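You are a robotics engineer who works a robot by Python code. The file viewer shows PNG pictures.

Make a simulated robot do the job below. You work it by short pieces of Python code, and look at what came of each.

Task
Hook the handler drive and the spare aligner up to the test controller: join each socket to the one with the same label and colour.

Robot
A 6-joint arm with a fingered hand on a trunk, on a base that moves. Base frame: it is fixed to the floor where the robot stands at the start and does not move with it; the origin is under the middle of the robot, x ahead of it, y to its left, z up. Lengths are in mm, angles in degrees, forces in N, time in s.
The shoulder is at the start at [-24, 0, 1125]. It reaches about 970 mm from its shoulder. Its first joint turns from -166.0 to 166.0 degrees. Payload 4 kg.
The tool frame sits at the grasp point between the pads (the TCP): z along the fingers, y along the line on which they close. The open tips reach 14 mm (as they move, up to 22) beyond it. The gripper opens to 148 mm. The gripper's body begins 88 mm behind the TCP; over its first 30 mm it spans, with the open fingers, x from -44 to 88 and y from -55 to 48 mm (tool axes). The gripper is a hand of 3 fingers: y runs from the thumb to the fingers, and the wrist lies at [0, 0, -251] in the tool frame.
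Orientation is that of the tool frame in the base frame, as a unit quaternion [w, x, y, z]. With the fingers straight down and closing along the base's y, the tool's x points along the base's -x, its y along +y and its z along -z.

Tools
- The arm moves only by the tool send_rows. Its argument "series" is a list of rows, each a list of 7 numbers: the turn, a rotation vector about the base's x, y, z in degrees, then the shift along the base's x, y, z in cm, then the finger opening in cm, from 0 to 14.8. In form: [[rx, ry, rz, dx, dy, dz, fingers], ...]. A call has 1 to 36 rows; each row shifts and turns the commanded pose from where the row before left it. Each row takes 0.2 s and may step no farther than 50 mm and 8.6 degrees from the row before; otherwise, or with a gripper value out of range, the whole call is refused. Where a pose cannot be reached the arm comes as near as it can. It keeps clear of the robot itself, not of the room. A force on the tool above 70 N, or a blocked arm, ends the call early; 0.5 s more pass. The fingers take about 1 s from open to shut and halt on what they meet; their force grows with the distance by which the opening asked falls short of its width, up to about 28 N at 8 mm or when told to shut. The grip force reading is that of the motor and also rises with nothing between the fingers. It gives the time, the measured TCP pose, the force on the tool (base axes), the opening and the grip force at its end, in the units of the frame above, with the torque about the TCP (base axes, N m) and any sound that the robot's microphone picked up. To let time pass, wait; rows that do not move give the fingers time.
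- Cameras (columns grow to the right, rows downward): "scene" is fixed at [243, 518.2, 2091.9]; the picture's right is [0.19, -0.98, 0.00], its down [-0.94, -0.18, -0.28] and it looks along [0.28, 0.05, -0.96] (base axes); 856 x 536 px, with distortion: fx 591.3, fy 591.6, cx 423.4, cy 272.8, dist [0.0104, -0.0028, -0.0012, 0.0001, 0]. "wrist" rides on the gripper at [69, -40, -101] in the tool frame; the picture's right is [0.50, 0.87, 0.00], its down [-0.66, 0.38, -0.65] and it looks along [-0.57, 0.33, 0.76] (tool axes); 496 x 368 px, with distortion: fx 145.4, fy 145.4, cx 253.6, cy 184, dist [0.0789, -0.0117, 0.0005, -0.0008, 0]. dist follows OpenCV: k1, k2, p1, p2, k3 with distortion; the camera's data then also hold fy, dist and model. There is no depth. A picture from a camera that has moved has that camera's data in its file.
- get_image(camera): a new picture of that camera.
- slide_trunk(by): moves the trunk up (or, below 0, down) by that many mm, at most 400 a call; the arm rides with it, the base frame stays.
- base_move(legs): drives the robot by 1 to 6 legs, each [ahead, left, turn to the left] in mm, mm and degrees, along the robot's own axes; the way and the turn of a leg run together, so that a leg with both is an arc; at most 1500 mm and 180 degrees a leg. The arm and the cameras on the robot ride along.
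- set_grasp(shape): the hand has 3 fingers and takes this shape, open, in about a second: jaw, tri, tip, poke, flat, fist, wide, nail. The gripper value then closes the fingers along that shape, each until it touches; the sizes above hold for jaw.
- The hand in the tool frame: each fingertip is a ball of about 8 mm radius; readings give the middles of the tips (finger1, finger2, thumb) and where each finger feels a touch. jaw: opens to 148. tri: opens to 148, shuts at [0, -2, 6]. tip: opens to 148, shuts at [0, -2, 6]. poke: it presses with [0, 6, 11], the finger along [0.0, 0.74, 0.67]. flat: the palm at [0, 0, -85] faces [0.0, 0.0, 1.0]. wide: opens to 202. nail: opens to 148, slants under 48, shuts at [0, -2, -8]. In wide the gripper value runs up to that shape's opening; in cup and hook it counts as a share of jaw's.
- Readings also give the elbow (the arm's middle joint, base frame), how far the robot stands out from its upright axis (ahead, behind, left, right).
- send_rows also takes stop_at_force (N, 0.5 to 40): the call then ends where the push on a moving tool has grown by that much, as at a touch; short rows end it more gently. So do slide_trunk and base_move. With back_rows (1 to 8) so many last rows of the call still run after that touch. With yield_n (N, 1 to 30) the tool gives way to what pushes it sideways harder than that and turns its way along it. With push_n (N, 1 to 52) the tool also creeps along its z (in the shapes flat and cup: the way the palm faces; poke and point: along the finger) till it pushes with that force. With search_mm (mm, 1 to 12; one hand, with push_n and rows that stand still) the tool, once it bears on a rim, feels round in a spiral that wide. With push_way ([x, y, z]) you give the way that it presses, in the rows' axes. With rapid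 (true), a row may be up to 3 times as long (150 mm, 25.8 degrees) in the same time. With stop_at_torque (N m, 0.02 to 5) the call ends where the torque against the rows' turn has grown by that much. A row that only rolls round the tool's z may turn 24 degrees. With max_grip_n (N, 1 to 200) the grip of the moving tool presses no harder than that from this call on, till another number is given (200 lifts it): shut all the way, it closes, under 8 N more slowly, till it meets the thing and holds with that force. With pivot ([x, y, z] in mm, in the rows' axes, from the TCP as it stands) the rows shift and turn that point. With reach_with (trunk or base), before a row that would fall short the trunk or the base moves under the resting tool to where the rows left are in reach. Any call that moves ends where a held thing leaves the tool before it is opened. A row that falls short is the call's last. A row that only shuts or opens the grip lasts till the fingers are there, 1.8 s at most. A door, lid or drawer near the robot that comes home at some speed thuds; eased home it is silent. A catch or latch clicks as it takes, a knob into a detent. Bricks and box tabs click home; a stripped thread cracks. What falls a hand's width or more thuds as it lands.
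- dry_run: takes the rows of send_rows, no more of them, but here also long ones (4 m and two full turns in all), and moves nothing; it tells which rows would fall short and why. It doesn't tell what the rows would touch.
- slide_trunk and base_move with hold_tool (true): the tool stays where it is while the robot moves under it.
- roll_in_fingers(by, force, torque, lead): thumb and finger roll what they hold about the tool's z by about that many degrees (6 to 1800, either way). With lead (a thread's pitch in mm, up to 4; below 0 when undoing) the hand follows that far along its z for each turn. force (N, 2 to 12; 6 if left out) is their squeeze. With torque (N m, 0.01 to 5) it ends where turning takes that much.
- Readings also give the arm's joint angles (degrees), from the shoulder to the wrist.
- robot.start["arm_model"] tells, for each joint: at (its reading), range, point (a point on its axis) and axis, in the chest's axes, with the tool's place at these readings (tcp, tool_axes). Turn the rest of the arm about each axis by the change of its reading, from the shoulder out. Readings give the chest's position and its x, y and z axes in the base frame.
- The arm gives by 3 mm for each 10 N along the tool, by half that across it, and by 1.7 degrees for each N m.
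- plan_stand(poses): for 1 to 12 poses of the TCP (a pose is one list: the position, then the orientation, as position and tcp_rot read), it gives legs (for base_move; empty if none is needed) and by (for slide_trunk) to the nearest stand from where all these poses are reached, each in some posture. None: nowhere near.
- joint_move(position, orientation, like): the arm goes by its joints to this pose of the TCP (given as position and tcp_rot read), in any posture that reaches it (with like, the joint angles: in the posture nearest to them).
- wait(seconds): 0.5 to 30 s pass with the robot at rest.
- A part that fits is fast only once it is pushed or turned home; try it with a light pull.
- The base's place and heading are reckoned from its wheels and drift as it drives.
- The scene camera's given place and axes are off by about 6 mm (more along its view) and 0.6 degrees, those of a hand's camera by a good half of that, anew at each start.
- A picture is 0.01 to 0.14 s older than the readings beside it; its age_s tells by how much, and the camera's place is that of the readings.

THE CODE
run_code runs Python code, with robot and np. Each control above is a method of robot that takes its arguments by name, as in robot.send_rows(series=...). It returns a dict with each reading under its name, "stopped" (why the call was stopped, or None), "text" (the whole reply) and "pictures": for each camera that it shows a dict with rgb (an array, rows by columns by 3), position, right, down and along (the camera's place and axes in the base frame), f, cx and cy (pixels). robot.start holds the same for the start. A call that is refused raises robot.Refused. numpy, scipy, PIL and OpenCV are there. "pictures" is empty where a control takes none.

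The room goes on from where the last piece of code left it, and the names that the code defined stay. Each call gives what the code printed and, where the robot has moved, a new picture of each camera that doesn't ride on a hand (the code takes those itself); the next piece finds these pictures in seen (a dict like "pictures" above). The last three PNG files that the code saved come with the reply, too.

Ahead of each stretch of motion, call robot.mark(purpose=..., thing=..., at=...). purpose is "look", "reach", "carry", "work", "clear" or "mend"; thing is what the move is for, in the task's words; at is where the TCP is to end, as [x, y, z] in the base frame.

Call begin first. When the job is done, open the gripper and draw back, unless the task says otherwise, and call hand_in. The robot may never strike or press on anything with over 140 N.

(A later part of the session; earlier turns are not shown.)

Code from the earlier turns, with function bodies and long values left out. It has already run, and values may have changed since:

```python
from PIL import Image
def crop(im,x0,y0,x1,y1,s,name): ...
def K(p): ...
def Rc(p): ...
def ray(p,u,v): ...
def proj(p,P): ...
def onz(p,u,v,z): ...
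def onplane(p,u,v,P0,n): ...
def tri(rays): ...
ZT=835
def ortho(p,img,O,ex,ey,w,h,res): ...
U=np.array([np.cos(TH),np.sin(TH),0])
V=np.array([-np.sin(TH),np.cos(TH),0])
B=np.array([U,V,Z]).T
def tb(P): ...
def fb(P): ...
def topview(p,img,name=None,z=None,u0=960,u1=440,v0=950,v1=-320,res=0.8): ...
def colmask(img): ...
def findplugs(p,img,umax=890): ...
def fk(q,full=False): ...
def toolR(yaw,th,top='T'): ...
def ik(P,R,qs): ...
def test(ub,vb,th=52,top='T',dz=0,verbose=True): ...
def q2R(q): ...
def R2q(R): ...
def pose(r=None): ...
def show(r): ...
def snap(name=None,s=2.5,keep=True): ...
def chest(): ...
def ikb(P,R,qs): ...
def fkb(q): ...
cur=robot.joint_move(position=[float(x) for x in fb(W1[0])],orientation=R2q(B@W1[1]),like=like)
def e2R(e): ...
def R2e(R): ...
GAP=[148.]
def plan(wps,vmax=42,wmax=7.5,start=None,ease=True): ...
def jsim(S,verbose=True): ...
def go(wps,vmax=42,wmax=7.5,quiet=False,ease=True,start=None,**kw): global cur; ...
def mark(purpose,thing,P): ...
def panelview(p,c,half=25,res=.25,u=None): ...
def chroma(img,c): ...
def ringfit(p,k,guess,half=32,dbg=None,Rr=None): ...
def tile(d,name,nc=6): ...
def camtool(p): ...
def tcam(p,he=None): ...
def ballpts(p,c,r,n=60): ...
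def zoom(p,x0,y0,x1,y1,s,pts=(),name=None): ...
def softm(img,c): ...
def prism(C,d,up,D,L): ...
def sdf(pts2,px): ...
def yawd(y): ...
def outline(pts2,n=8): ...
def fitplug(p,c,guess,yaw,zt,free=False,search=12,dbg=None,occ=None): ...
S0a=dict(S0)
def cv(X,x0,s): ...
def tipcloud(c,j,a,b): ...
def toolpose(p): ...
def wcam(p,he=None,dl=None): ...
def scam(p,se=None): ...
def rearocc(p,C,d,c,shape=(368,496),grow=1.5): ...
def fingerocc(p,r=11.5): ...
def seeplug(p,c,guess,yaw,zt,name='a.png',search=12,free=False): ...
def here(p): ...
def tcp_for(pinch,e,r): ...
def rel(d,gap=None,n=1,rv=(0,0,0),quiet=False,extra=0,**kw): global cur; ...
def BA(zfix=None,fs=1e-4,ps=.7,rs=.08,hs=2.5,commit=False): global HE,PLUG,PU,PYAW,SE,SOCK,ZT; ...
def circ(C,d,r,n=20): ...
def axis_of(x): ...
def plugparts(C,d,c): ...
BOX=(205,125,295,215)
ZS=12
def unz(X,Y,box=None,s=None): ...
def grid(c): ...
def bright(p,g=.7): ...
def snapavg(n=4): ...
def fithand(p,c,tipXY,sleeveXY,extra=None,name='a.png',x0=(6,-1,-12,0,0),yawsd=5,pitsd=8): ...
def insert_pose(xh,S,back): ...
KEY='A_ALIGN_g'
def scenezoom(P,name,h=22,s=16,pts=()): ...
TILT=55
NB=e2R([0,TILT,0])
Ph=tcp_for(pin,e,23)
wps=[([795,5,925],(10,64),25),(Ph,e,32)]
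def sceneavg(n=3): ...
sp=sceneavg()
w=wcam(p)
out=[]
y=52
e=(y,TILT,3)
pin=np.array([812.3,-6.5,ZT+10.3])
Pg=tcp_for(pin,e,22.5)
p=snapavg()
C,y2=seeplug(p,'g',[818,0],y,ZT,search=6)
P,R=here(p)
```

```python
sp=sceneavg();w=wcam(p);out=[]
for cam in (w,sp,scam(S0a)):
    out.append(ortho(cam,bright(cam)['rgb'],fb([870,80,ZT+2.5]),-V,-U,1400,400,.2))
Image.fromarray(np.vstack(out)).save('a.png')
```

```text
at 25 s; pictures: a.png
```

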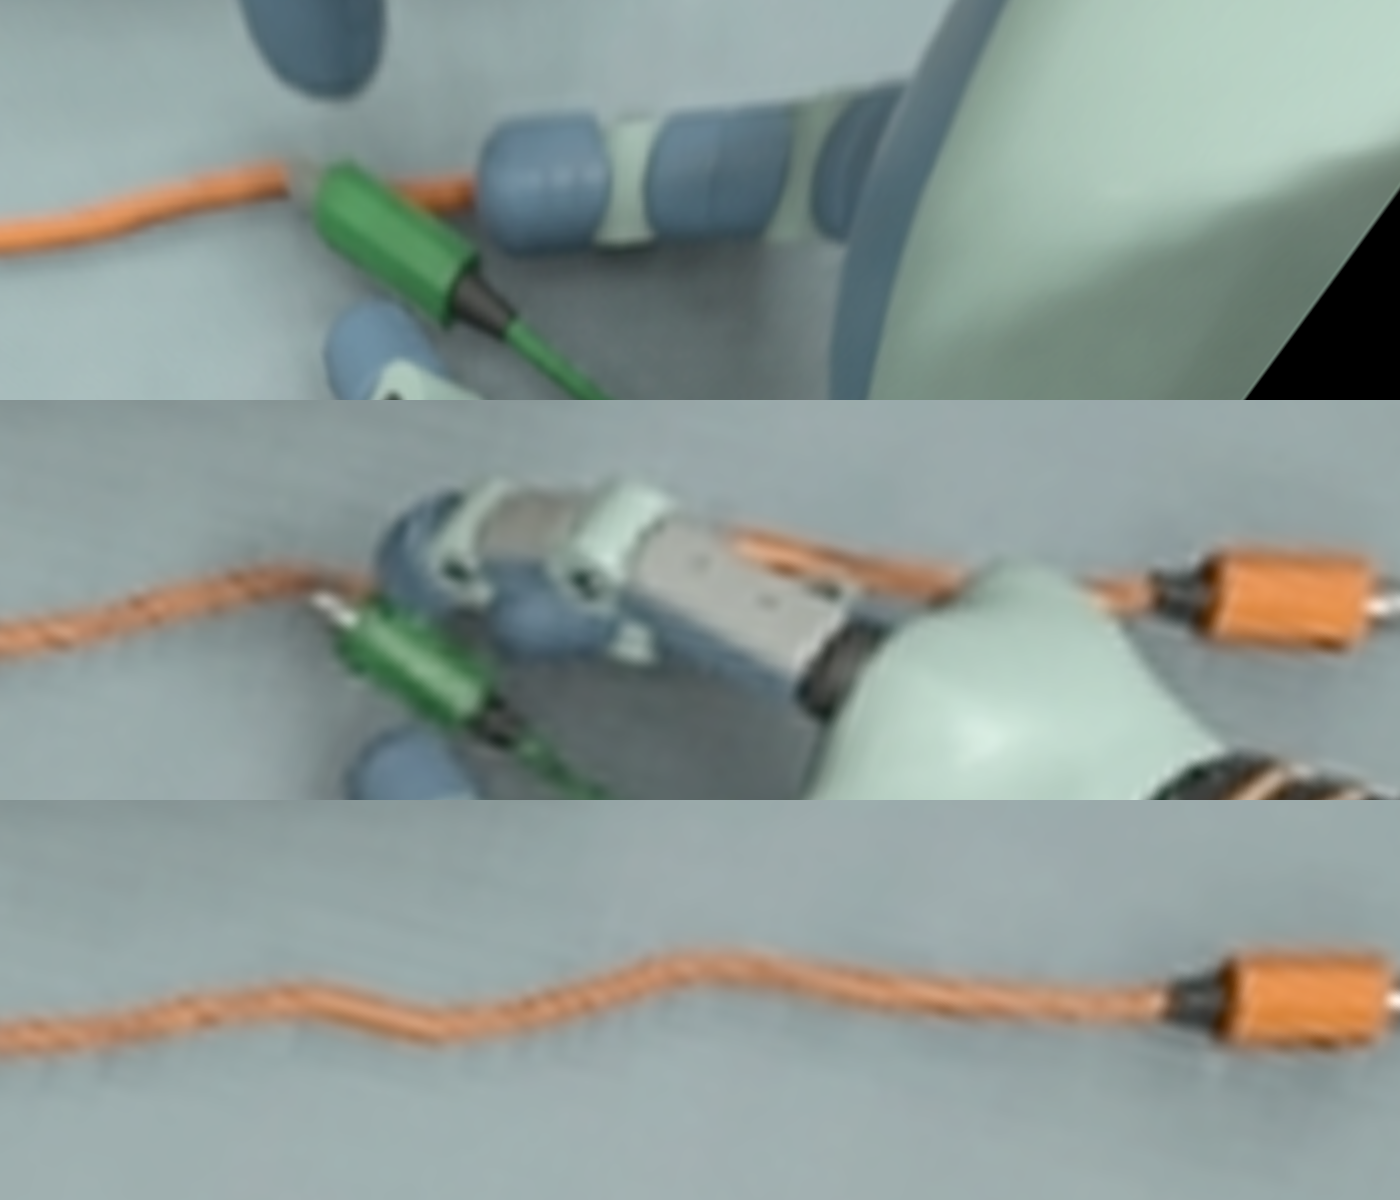

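```python
y=55;e=(y,TILT,1.5);pin=np.array([812.7,-7.4,ZT+9.3])
Pg=tcp_for(pin,e,18.3);print(Pg)
go([(Pg,e,22)],vmax=4,wmax=2,start=here(p),quiet=True,ease=False)
rel([0,0,0],n=3,push_n=4,push_way=[0,0,-1])
p=snap();crop(p['rgb'],170,110,330,240,5,'b.png')
rel([0,0,-1.2],gap=10,n=1,extra=1,max_grip_n=12)
p=snapavg();Image.fromarray(grid(zoom(bright(p),*BOX,ZS))).save('a.png')
def flh(r=None):
    r=r or cur;print('tips flh',[NB@np.array(t) for t in r['fingertips']],'touch',[None if t is None else NB@np.array(t) for t in r.get('touch',[])])
flh()
```

```text
[813.   -7.5 869.6]
t 27.0 P [812.7  -6.6 871. ] F [ 1.1 -0.2  2.5] T [-0.03, -0.01, -0.01] gap 18.0 gf 0.0 stop None 
  tips [[12.7, 8.0, 5.4], [-9.6, 10.2, 4.9], [0.3, -15.0, 5.2]] q [42.6, 70.0, 0.0, 49.8, -118.8, -79.1, 116.4] {'mean force': [0.86, -0.84, 3.77], 'touch': [None, [-12.3, 4.1, 4.9], None], "joints allow a turn about the tool's z of": [50.0, -280.0]}
t 27.9 P [812.6  -6.8 868.5] F [ 0.4 -0.3  0.5] T [-0.0, -0.01, 0.01] gap 14.5 gf 8.8 stop None 
  tips [[5.4, 3.4, 0.9], [-10.1, 9.1, 4.9], [-0.6, -13.1, 5.2]] q [42.6, 70.2, 0.0, 49.7, -118.8, -79.1, 116.4] {'touch': [[0.9, 2.4, 8.5], [-9.6, 3.1, 3.6], [-1.2, -8.6, 6.4]], "joints allow a turn about the tool's z of": [50.0, -280.0]}
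tips flh [array([ 4.4, -0.2,  4.7]), array([  1.6, -12.9,  -6.2]), array([ 0.2, 11. , -8.8])] touch [array([ 8.1, -1.6, -3.3]), array([-0.9, -7.5, -7.6]), array([ 2.2,  6.8, -8. ])]
at 28 s; pictures: scene, b.png, a.png
```

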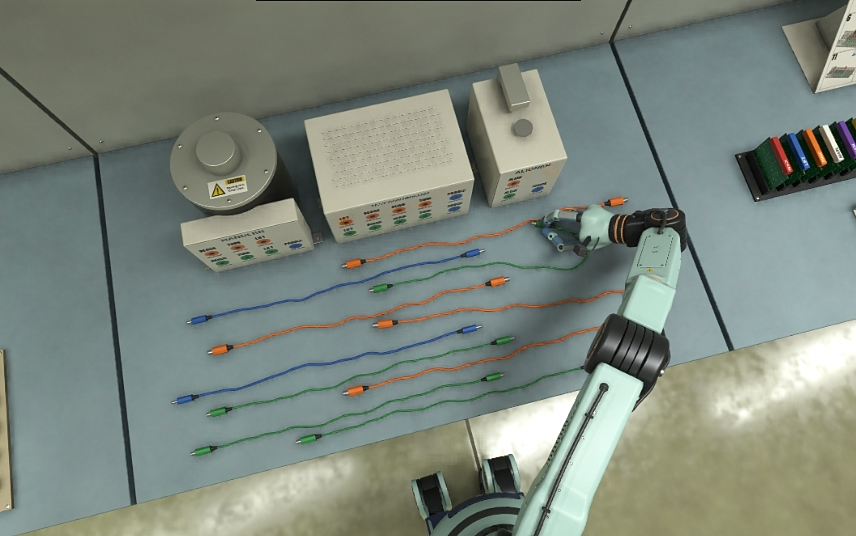

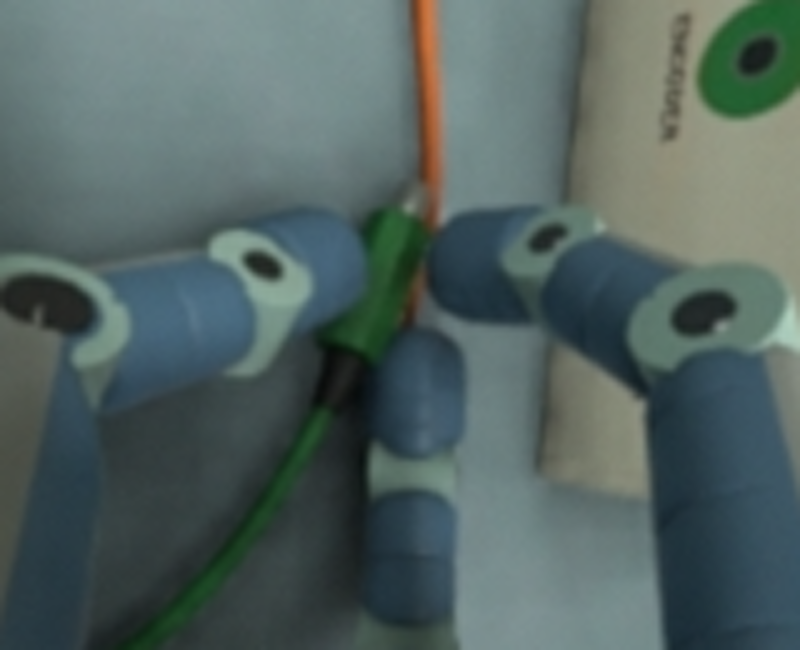

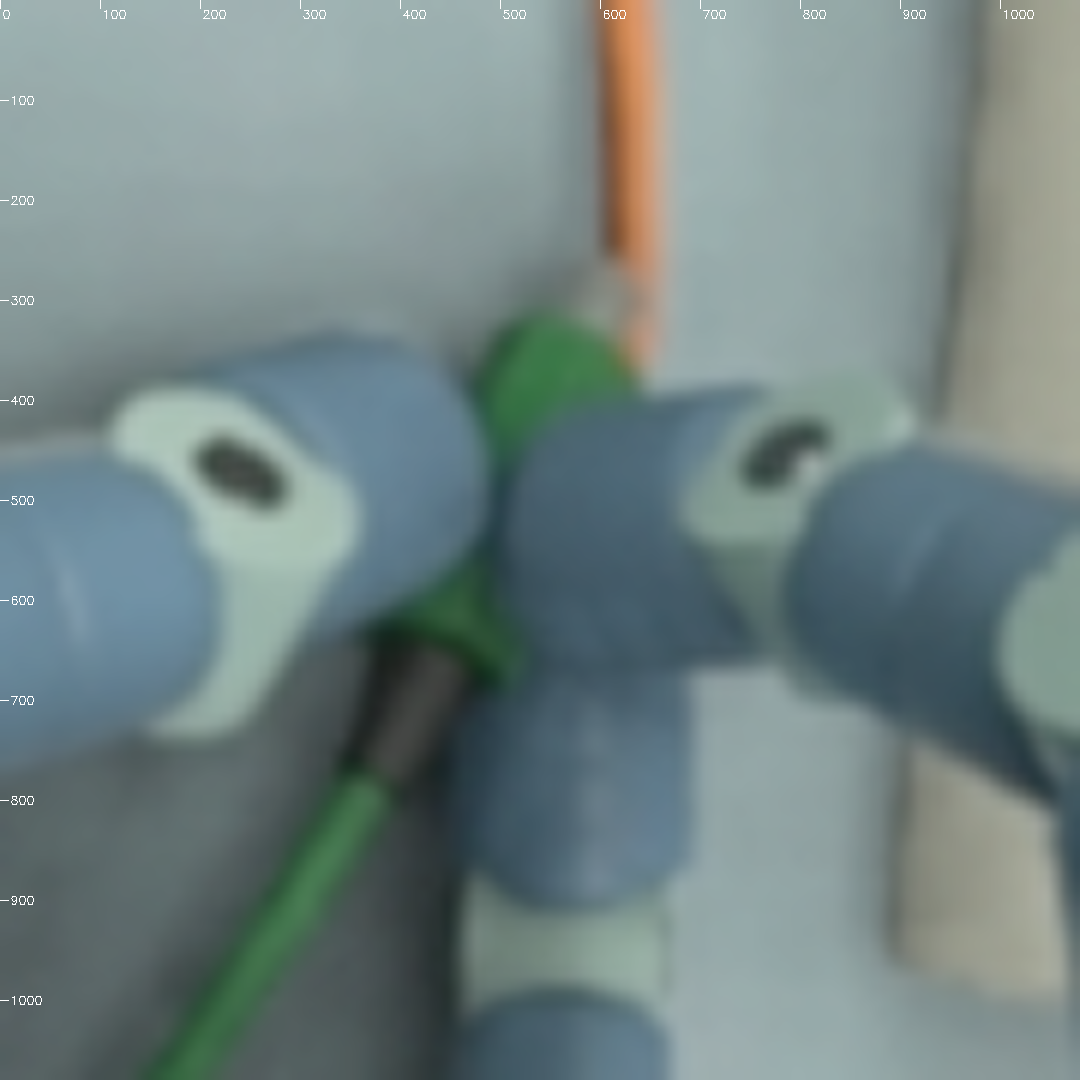

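```python
mark('carry','green lead',[815,55,915])
go([([806,-4,895],(45,57,1),10),([815,55,915],(-6,60,0),10)],30,7,start=here(p))
flh()
p=snapavg();Image.fromarray(grid(zoom(bright(p),*BOX,ZS))).save('a.png');crop(p['rgb'],0,0,496,368,2,'w.png')
P,R=here(p);sp,sbox=scenezoom(P+[35,0,-10],'b.png')
```

```text
t 30.4 P [814.9  56.7 915. ] F [ 1.1  0.  -1.3] T [-0.01, 0.03, 0.0] gap 13.8 gf 5.5 stop None 
  tips [[3.6, 2.8, 0.0], [-9.1, 9.2, 4.1], [-0.7, -11.7, 5.3]] q [26.6, 39.6, 0.0, 114.7, -27.9, -43.6, 73.7] {'touch': [None, [-8.6, 2.9, 5.8], [-3.8, -8.1, 5.8]], "joints allow a turn about the tool's z of": [100.0, -240.0]}
tips flh [array([ 2.6, -0.6,  3.7]), array([  1.5, -12.5,  -5. ]), array([ 0.6,  9.8, -8.3])] touch [None, array([ 1.3, -6.8, -8.2]), array([ 0.5,  5.1, -9.3])]
at 30 s; pictures: scene, a.png, w.png, b.png
```

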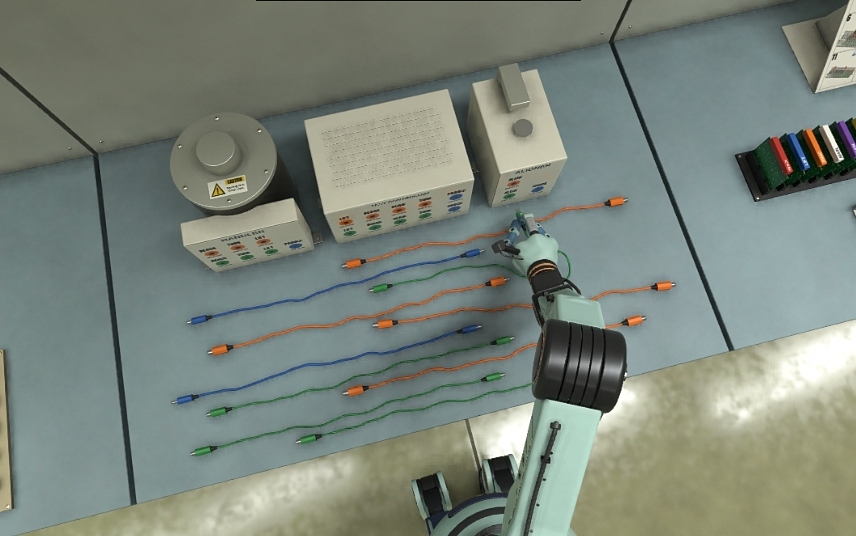

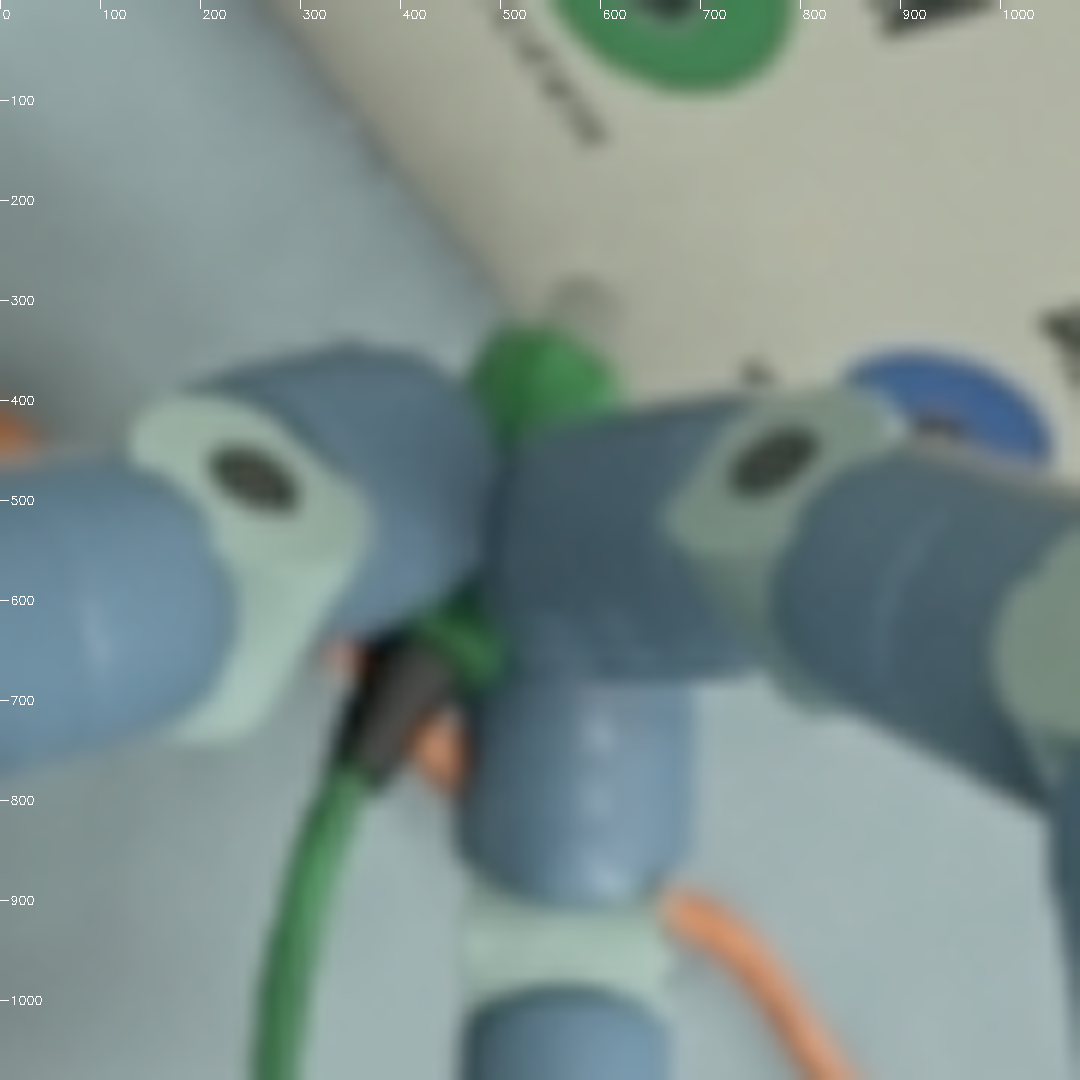

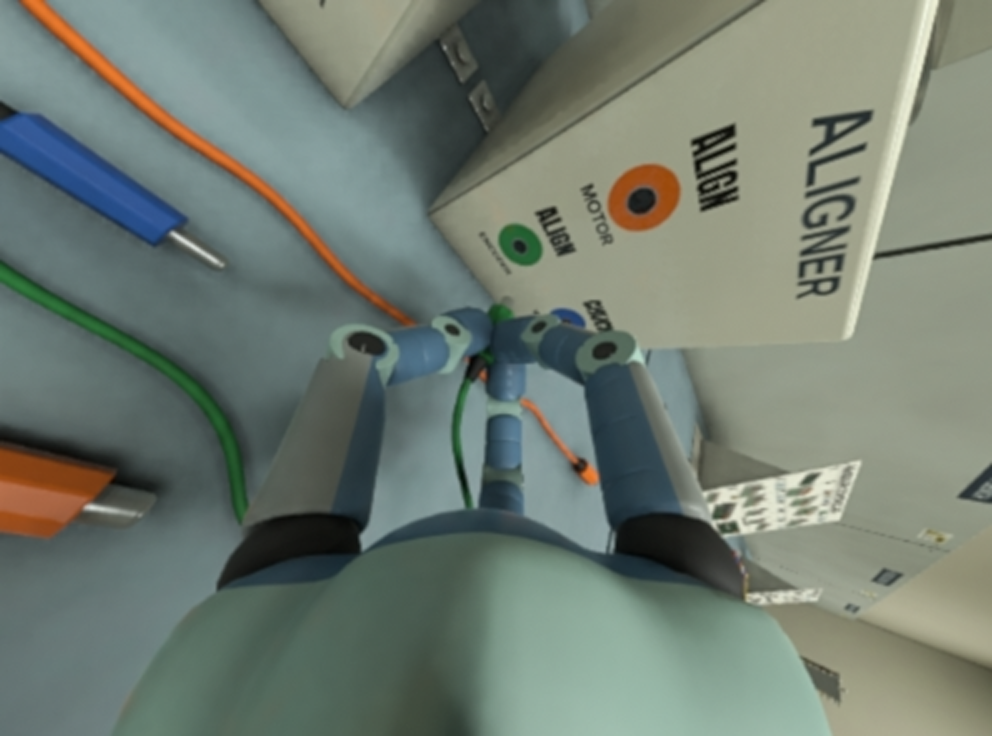

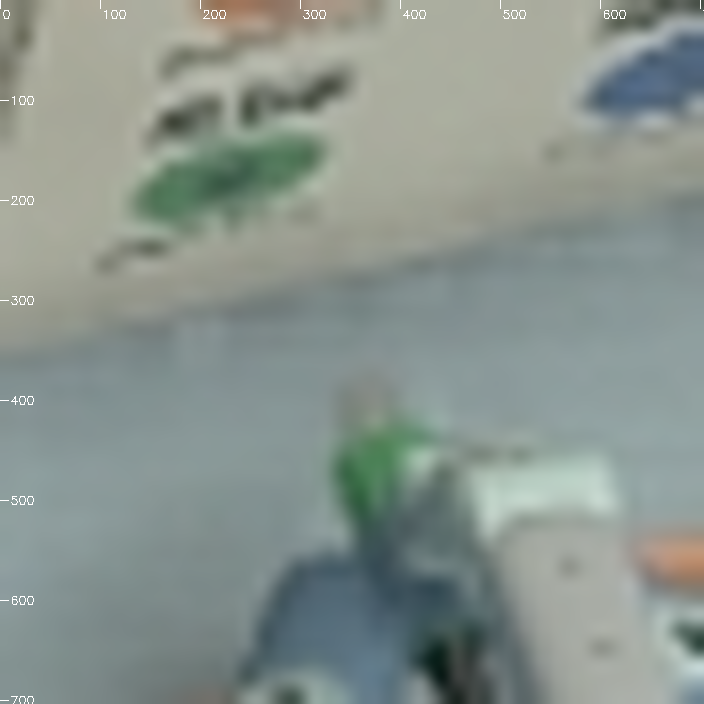

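```python
xh=fithand(p,'g',(585,314),(353,785),yawsd=8,pitsd=10)
C,d=axis_of(xh);P,R=here(p)
print((proj(sp,fb(P+R@(C+24*d)))[0]-sbox[:2]+.5)*16)
def scex(XY,s_=24):
    P,R=here(p);return lambda C,d:(proj(sp,fb(P+R@(C+s_*d)))[0]-unz(*XY,sbox,16))/.5
xh2=fithand(p,'g',(585,314),(353,785),extra=scex((367,397)),name=None,yawsd=8,pitsd=10)
print(ringfit(wcam(p),KEY,SOCK[KEY])[:4])
```

```text
centre f,l,h [  9.3  -1.  -14.3] yaw,pitch [ 5.1 -8.3] sd [0.6 0.5 0.9 0.8 1. ] tip [ 35.9   1.4 -18.2] res [ 0.1  0.1  0.1  0.1  0.3  0.9  0.7 -0.1  0.6 -0.8]
[368.4 382.9]
centre f,l,h [  8.9  -0.8 -13.9] yaw,pitch [ 5.  -8.6] sd [0.5 0.5 0.8 0.8 1. ] tip [ 35.5   1.5 -18. ] res [-0.1  0.2  0.1  0.4  0.3  0.6  1.  -0.2  0.6 -0.9  0.  -1.6]
(array([884.3,  62.7, 899.3]), np.float64(13.180233729340248), np.float64(0.07626597716392898), 1.0)
at 30 s; pictures: a.png
```

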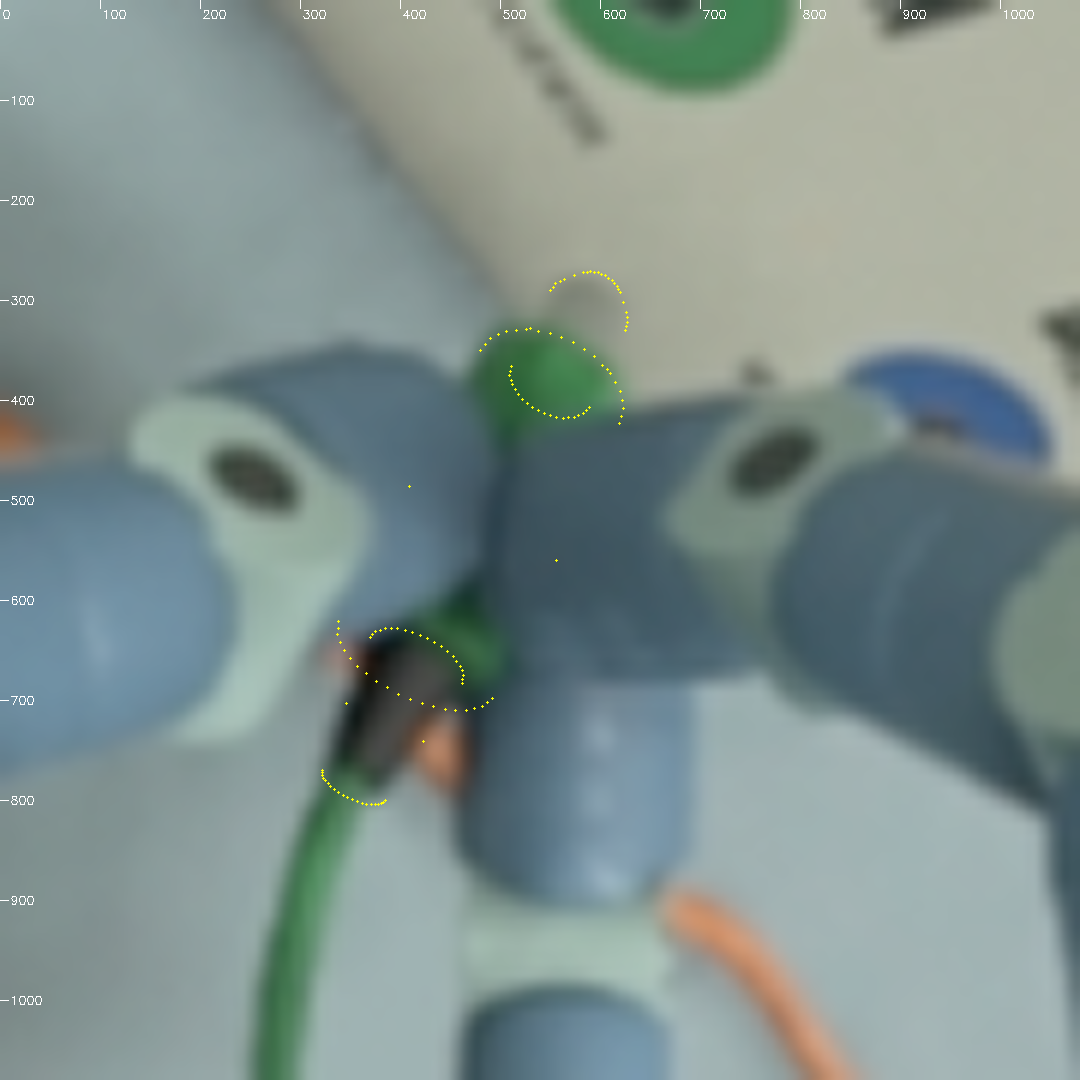

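```python
xh=np.array([8.8,-.8,-14.,5,-8.4])
S=np.array([884.3,62.6,898.9])
Pi,ei=insert_pose(xh,S,3);print(Pi,ei)
mark('carry','green lead',Pi)
go([(Pi,ei,10)],14,3,start=here(p))
flh()
p=snapavg();Image.fromarray(grid(zoom(bright(p),*BOX,ZS))).save('a.png')
P,R=here(p);sp,sbox=scenezoom(P+[35,0,-10],'b.png')
print(P,ringfit(wcam(p),KEY,SOCK[KEY])[:4])
```

```text
[843.7  64.3 911.5] [-4.9 63.4  0. ]
t 31.7 P [842.2  64.5 910.6] F [-0.5  0.7  0.5] T [-0.01, -0.0, -0.03] gap 11.7 gf 2.5 stop None 
  tips [[8.4, 4.2, 4.2], [-10.6, 8.7, 5.9], [-0.7, -11.7, 5.3]] q [25.0, 43.2, 0.0, 110.8, -26.0, -47.3, 72.2] {'touch': [None, [-9.6, 2.6, 6.6], [-4.1, -8.2, 6.6]], "joints allow a turn about the tool's z of": [100.0, -240.0]}
tips flh [array([8.8, 0.6, 5.3]), array([  2.1, -12.8,  -7.3]), array([ 0.6,  9.8, -8.3])] touch [None, array([ 1.4, -7.1, -9.5]), array([  1. ,   5.1, -10.1])]
[842.   65.4 911.1] (array([884.3,  63.5, 898.1]), np.float64(13.25982955277012), np.float64(0.08728341128832379), 0.6805555555555556)
at 32 s; pictures: scene, a.png, b.png
```

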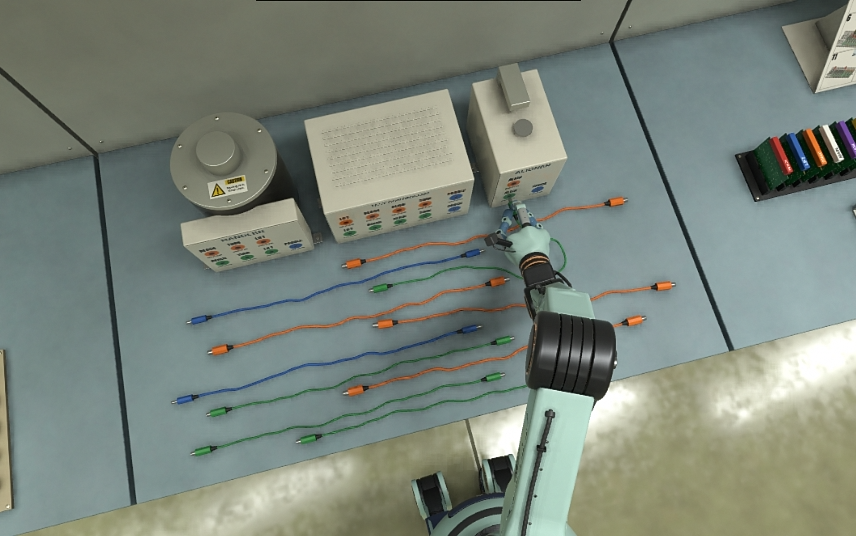

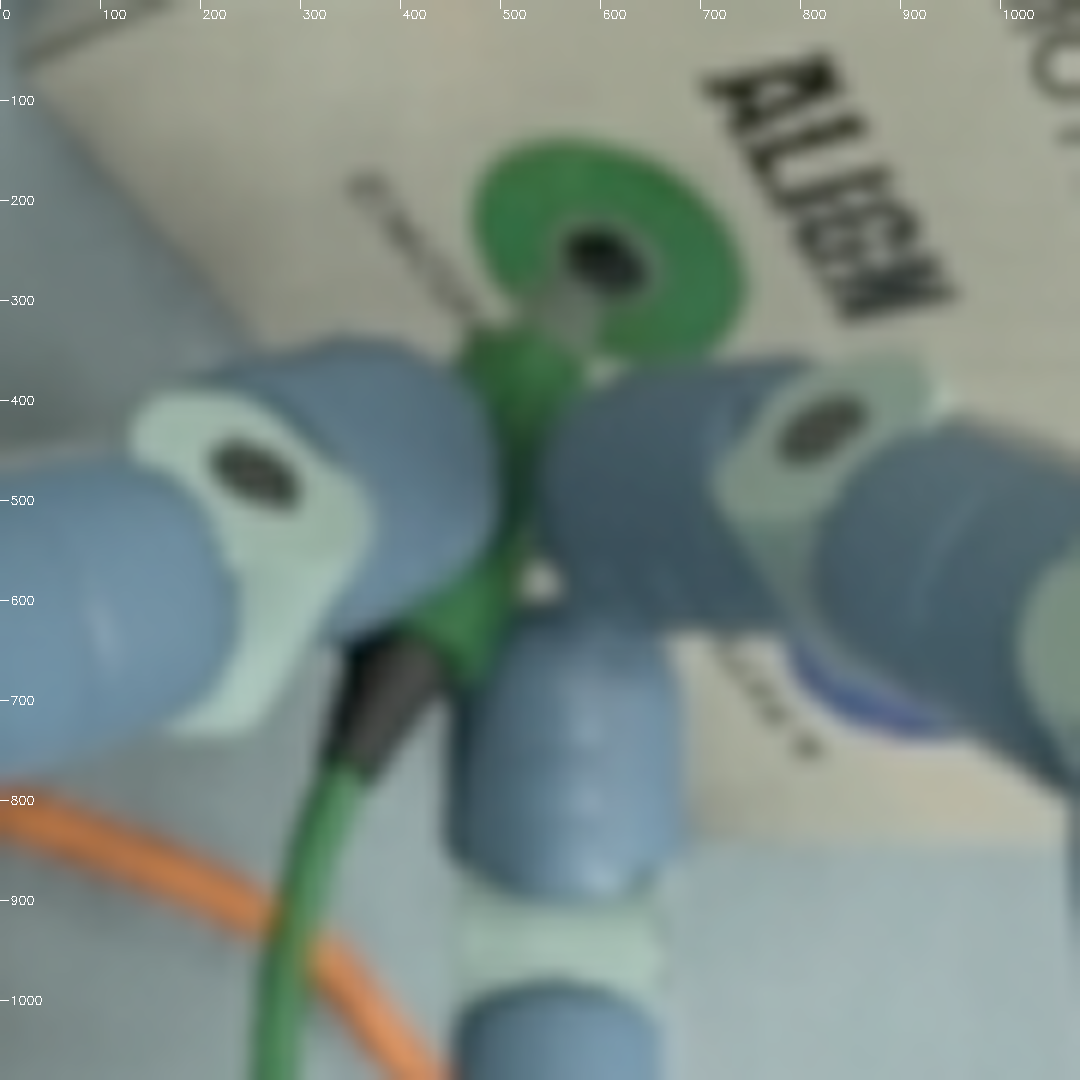

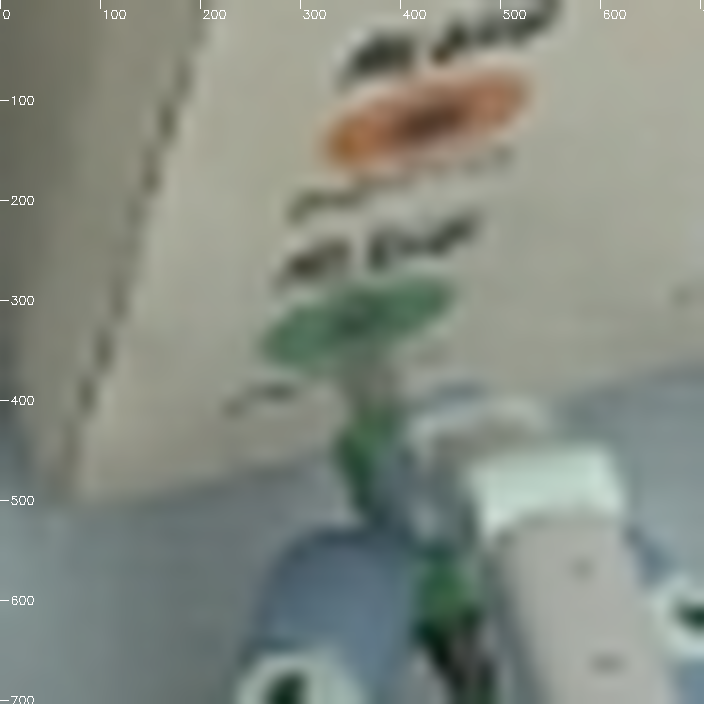

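```python
xh=fithand(p,'g',(564,314),(342,778),extra=scex((370,372)),yawsd=10,pitsd=12)
S=ringfit(wcam(p),KEY,SOCK[KEY])[0]
C,d=axis_of(xh);P,R=here(p);tip=P+R@(C+27*d);print(tip,S,R@d)
```

```text
centre f,l,h [  9.3  -0.7 -16. ] yaw,pitch [  4.7 -10. ] sd [0.5 0.4 0.8 0.8 1. ] tip [ 35.8   1.5 -20.7] res [ 0.3  0.4  0.2  0.1  0.7  0.9  0.6  0.1  0.5 -0.8 -1.1 -0.2]
[880.5  63.4 896.1] [884.3  63.5 898.1] [ 1. -0. -0.]
at 32 s; pictures: a.png
```

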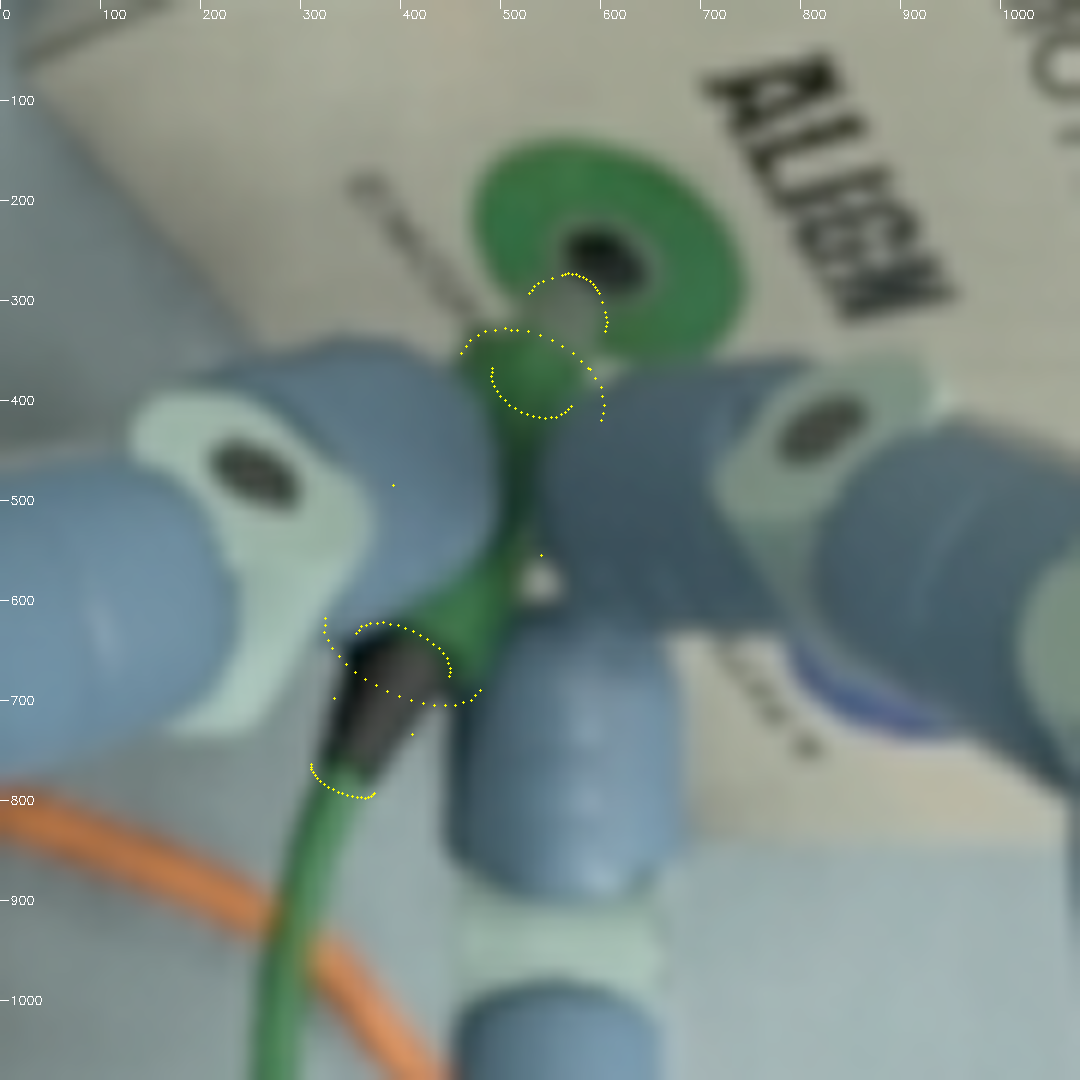

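```python
mark('work','green lead',P+[16,0,2])
def rows(lst,quiet=False,**kw):
    """lst: (shift in bench axes, gap[, turn])"""
    global cur
    cur=robot.send_rows(series=[[*map(float,B@np.array(a[2] if len(a)>2 else [0,0,0],float)),*map(float,B@np.array(a[0],float)/10),a[1]/10] for a in lst],**kw);GAP[0]=lst[-1][1]
    if not quiet: show(cur);flh()
rows([([1.5,0,2.4],10),([4,0,0],10),([4,0,0],10),([4,0,0],10)],stop_at_force=3)
p=snapavg();Image.fromarray(grid(zoom(bright(p),*BOX,ZS))).save('a.png');print(here(p)[0])
```

```text
t 33.0 P [853.2  65.3 913.1] F [ 0.3 -0.3 -0.2] T [-0.0, -0.01, 0.02] gap 10.7 gf 0.0 stop stopped in row 4: the held thing left the tool; the commanded pose is now the measured one 
  tips [[11.7, 7.0, 4.6], [-10.5, 6.8, 5.9], [0.3, -12.9, 6.4]] q [24.6, 43.3, 0.0, 109.4, -26.1, -45.9, 72.8] {"joints allow a turn about the tool's z of": [100.0, -240.0], 'stopped in row 4': 'the held thing left the tool; the commanded pose is now the measured one'}
tips flh [array([11.6, -0.2,  8.5]), array([  1.6, -11.1,  -8. ]), array([ 1.7, 11.3, -8.7])] touch []
[851.8  63.9 913.6]
at 33 s; pictures: scene, a.png
```

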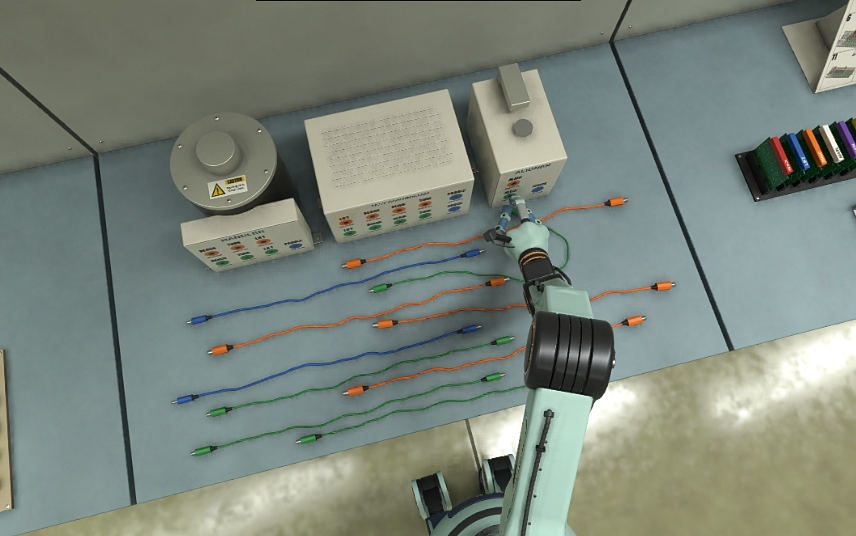

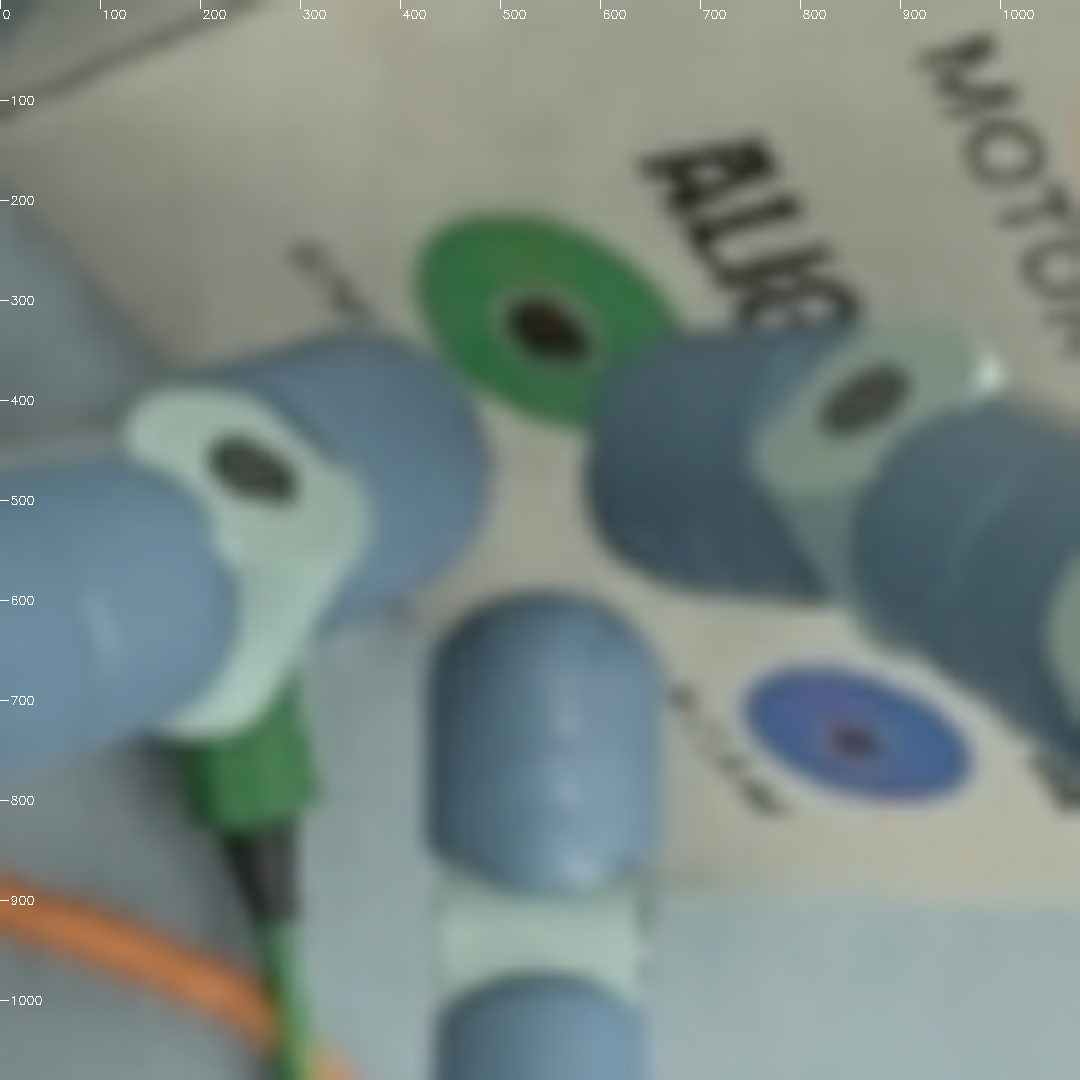

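```python
w=wcam(p)
a=tb(onz(w,*unz(280,925),ZT+6.5));b=tb(onz(w,*unz(258,815),ZT+6.5));print(a,b,np.degrees(np.arctan2(*(b-a)[[1,0]])))
topview(w,bright(p)['rgb'],'a.png',z=ZT+6.5,u0=900,u1=700,v0=200,v1=-100,res=.3)
```

```text
[842.7  27.7 855.7] [850.7  36.7 855.7] 48.37470757588146
at 33 s; pictures: a.png
```

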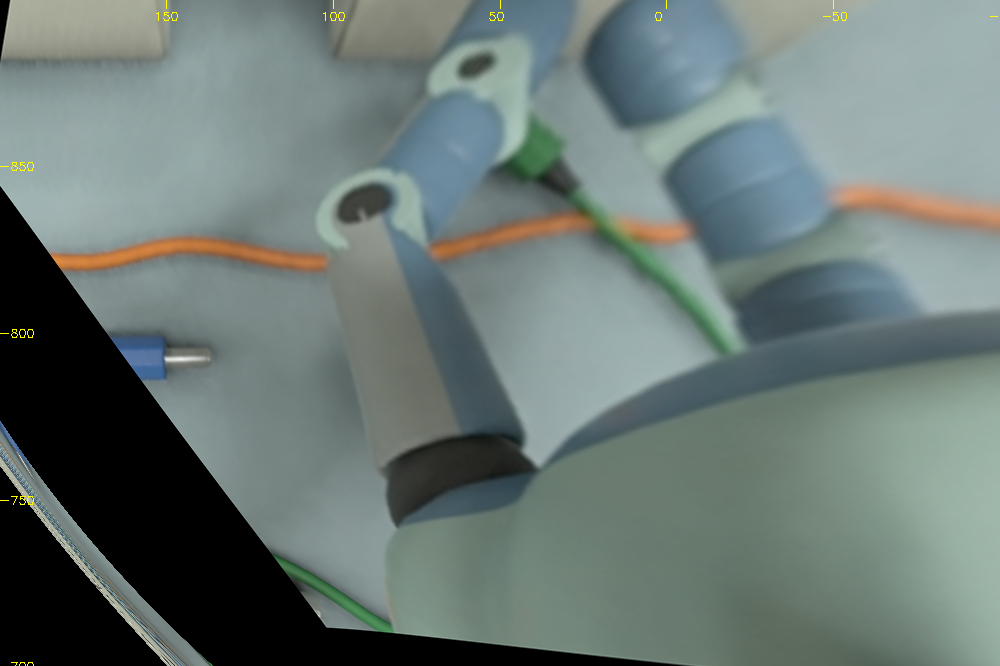

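```python
TILT=58;NB=e2R([0,TILT,0])
y=46;C=np.array([861,47.5,ZT+6.5]);e=(y,TILT,3)
pin=C-yawd(y)*(8+8);pin[2]=ZT+9+14
Ph=tcp_for(pin,e,21);print(Ph)
wps=[([838,48,905],(20,62,1),24),(Ph,e,28)]
print(jsim(plan(wps,30,7.5,start=here(p))[1],False))
mark('mend','green lead',Ph)
go(wps,30,7.5,start=here(p));flh()
p=snapavg();crop(p['rgb'],100,40,400,280,4,'w.png')
C,y=seeplug(p,'g',C,y,ZT,search=6);print(here(p)[0])
```

```text
[850.5  35.7 884.5]
(np.float64(14.0), np.float64(0.0), np.float64(47.0), array([  38.,   64.,   62., -109.,  -69.,  116.]))
t 35.1 P [850.3  35.6 884.1] F [-0.2  0.9  0.1] T [0.0, 0.0, 0.02] gap 28.6 gf 0.1 stop None 
  tips [[18.5, 10.5, 5.7], [-18.9, 10.9, 5.9], [0.2, -22.1, 6.1]] q [38.3, 63.7, 0.0, 62.1, -108.9, -69.3, 116.9] {"joints allow a turn about the tool's z of": [50.0, -280.0]}
tips flh [array([16.1,  0.2, 15. ]), array([ -0.8, -18.9, -12.4]), array([ -0.6,  19.2, -12.5])] touch []
plug [860.3  48.8 855.7] 47.8 [] 0.045
[850.8  35.4 883.9]
at 35 s; pictures: scene, w.png, a.png
```

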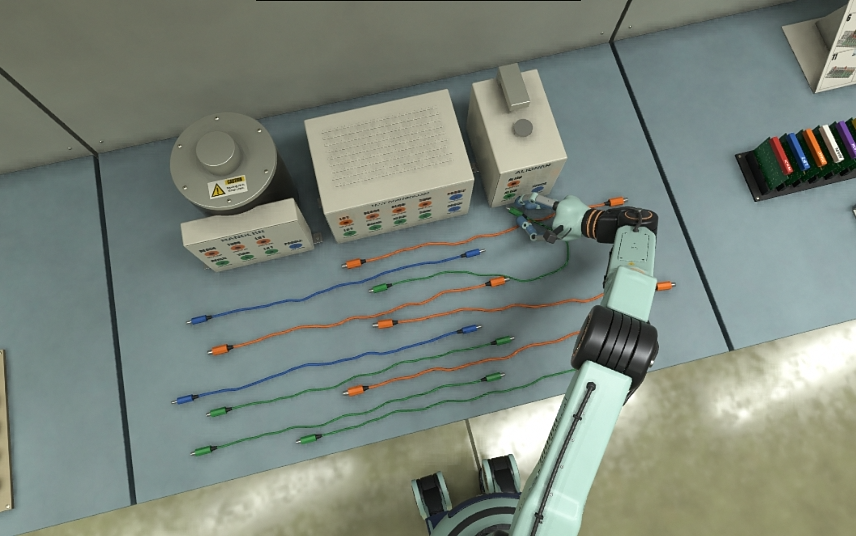

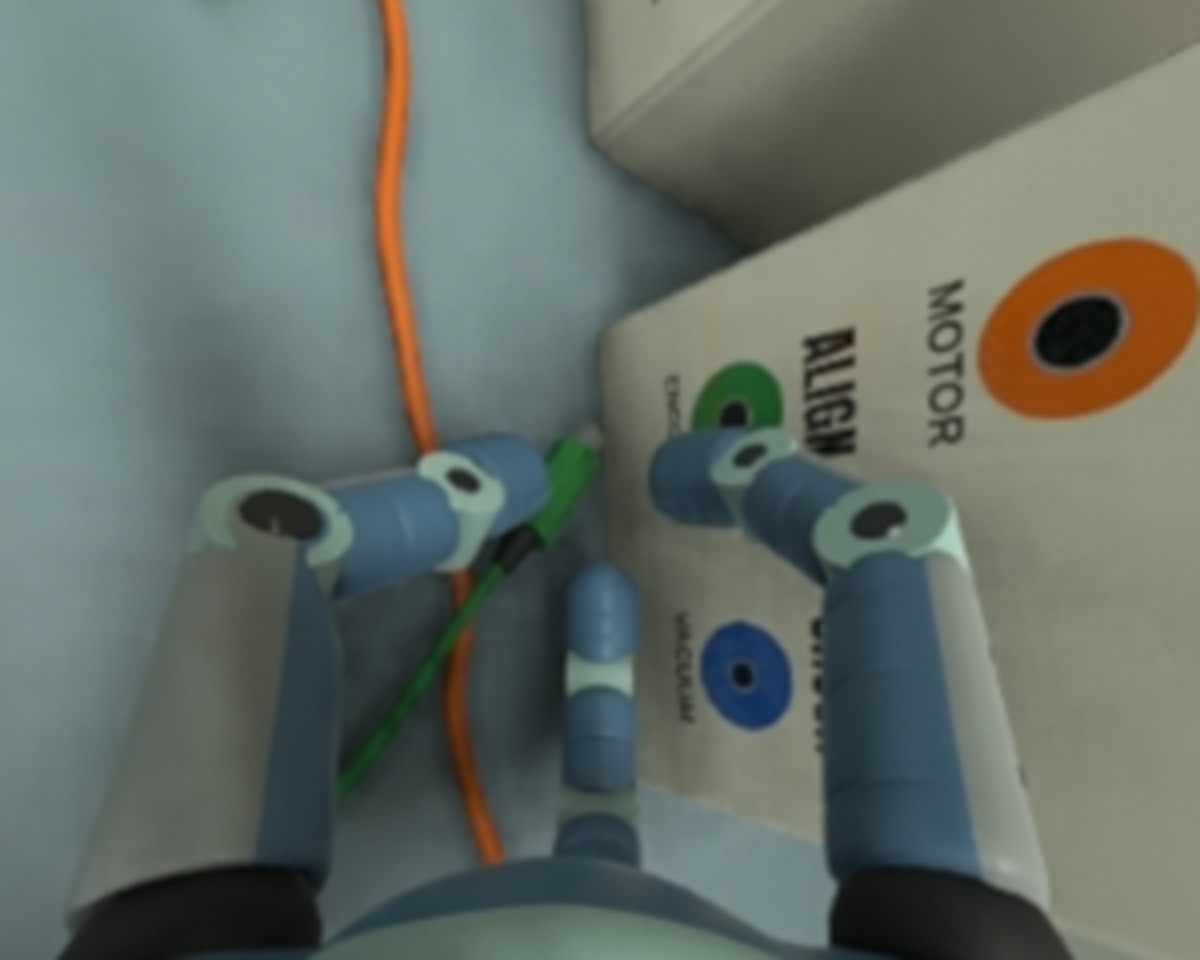

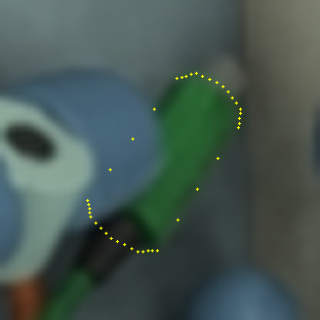

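```python
e=(y,TILT,3);pin=C-yawd(y)*8;pin[2]=ZT+9
Pg=tcp_for(pin,e,17.5);P,R=here(p);print(Pg)
dd=Pg-P
rows([([dd[0]/2,dd[1]/2,-3],28,(0,0,(y-46)/2)),([dd[0]/2,dd[1]/2,-3],28,(0,0,(y-46)/2))]+[([0,0,-2.5],28)]*5,stop_at_force=3)
p=snapavg();crop(p['rgb'],150,90,350,250,5,'w.png')
P,R=here(p);print(P,[P+R@np.array(t) for t in cur['fingertips']],[P+R@np.array(t) for t in cur.get('touch',[]) if t])
C2,y2=seeplug(p,'g',C,y,ZT,search=0,name=None)
```

```text
[854.8  42.  869. ]
t 36.9 P [853.4  43.2 871.3] F [1.  0.7 1.9] T [-0.04, -0.01, 0.0] gap 29.3 gf 0.0 stop stopped in row 7: the force on the tool changed by as much as was asked; the commanded pose now lies on the row's line, as far along as the tool got 
  tips [[18.5, 10.5, 5.7], [-17.7, 10.9, 4.7], [0.2, -22.1, 6.1]] q [37.6, 66.0, 0.0, 59.5, -109.5, -70.0, 116.5] {'touch': [None, [-38.4, 15.9, -3.4], None], "joints allow a turn about the tool's z of": [50.0, -280.0], 'stopped in row 7': "the force on the tool changed by as much as was asked; the commanded pose now lies on the row's line, as far along as the tool got"}
tips flh [array([16.1,  0.2, 15. ]), array([ -1.2, -18.3, -10.9]), array([ -0.6,  19.2, -12.5])] touch [None, array([-16.3, -33. , -19.7]), None]
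[853.6  43.1 871. ] [array([864.9,  54.6, 886. ]), array([865.9,  30.3, 859.3]), array([838.5,  55.9, 859.6])] [array([866.4,   9.6, 849.8])]
plug [860.2  49.3 855.7] 47.8 [] 0.048
at 37 s; pictures: scene, w.png
```

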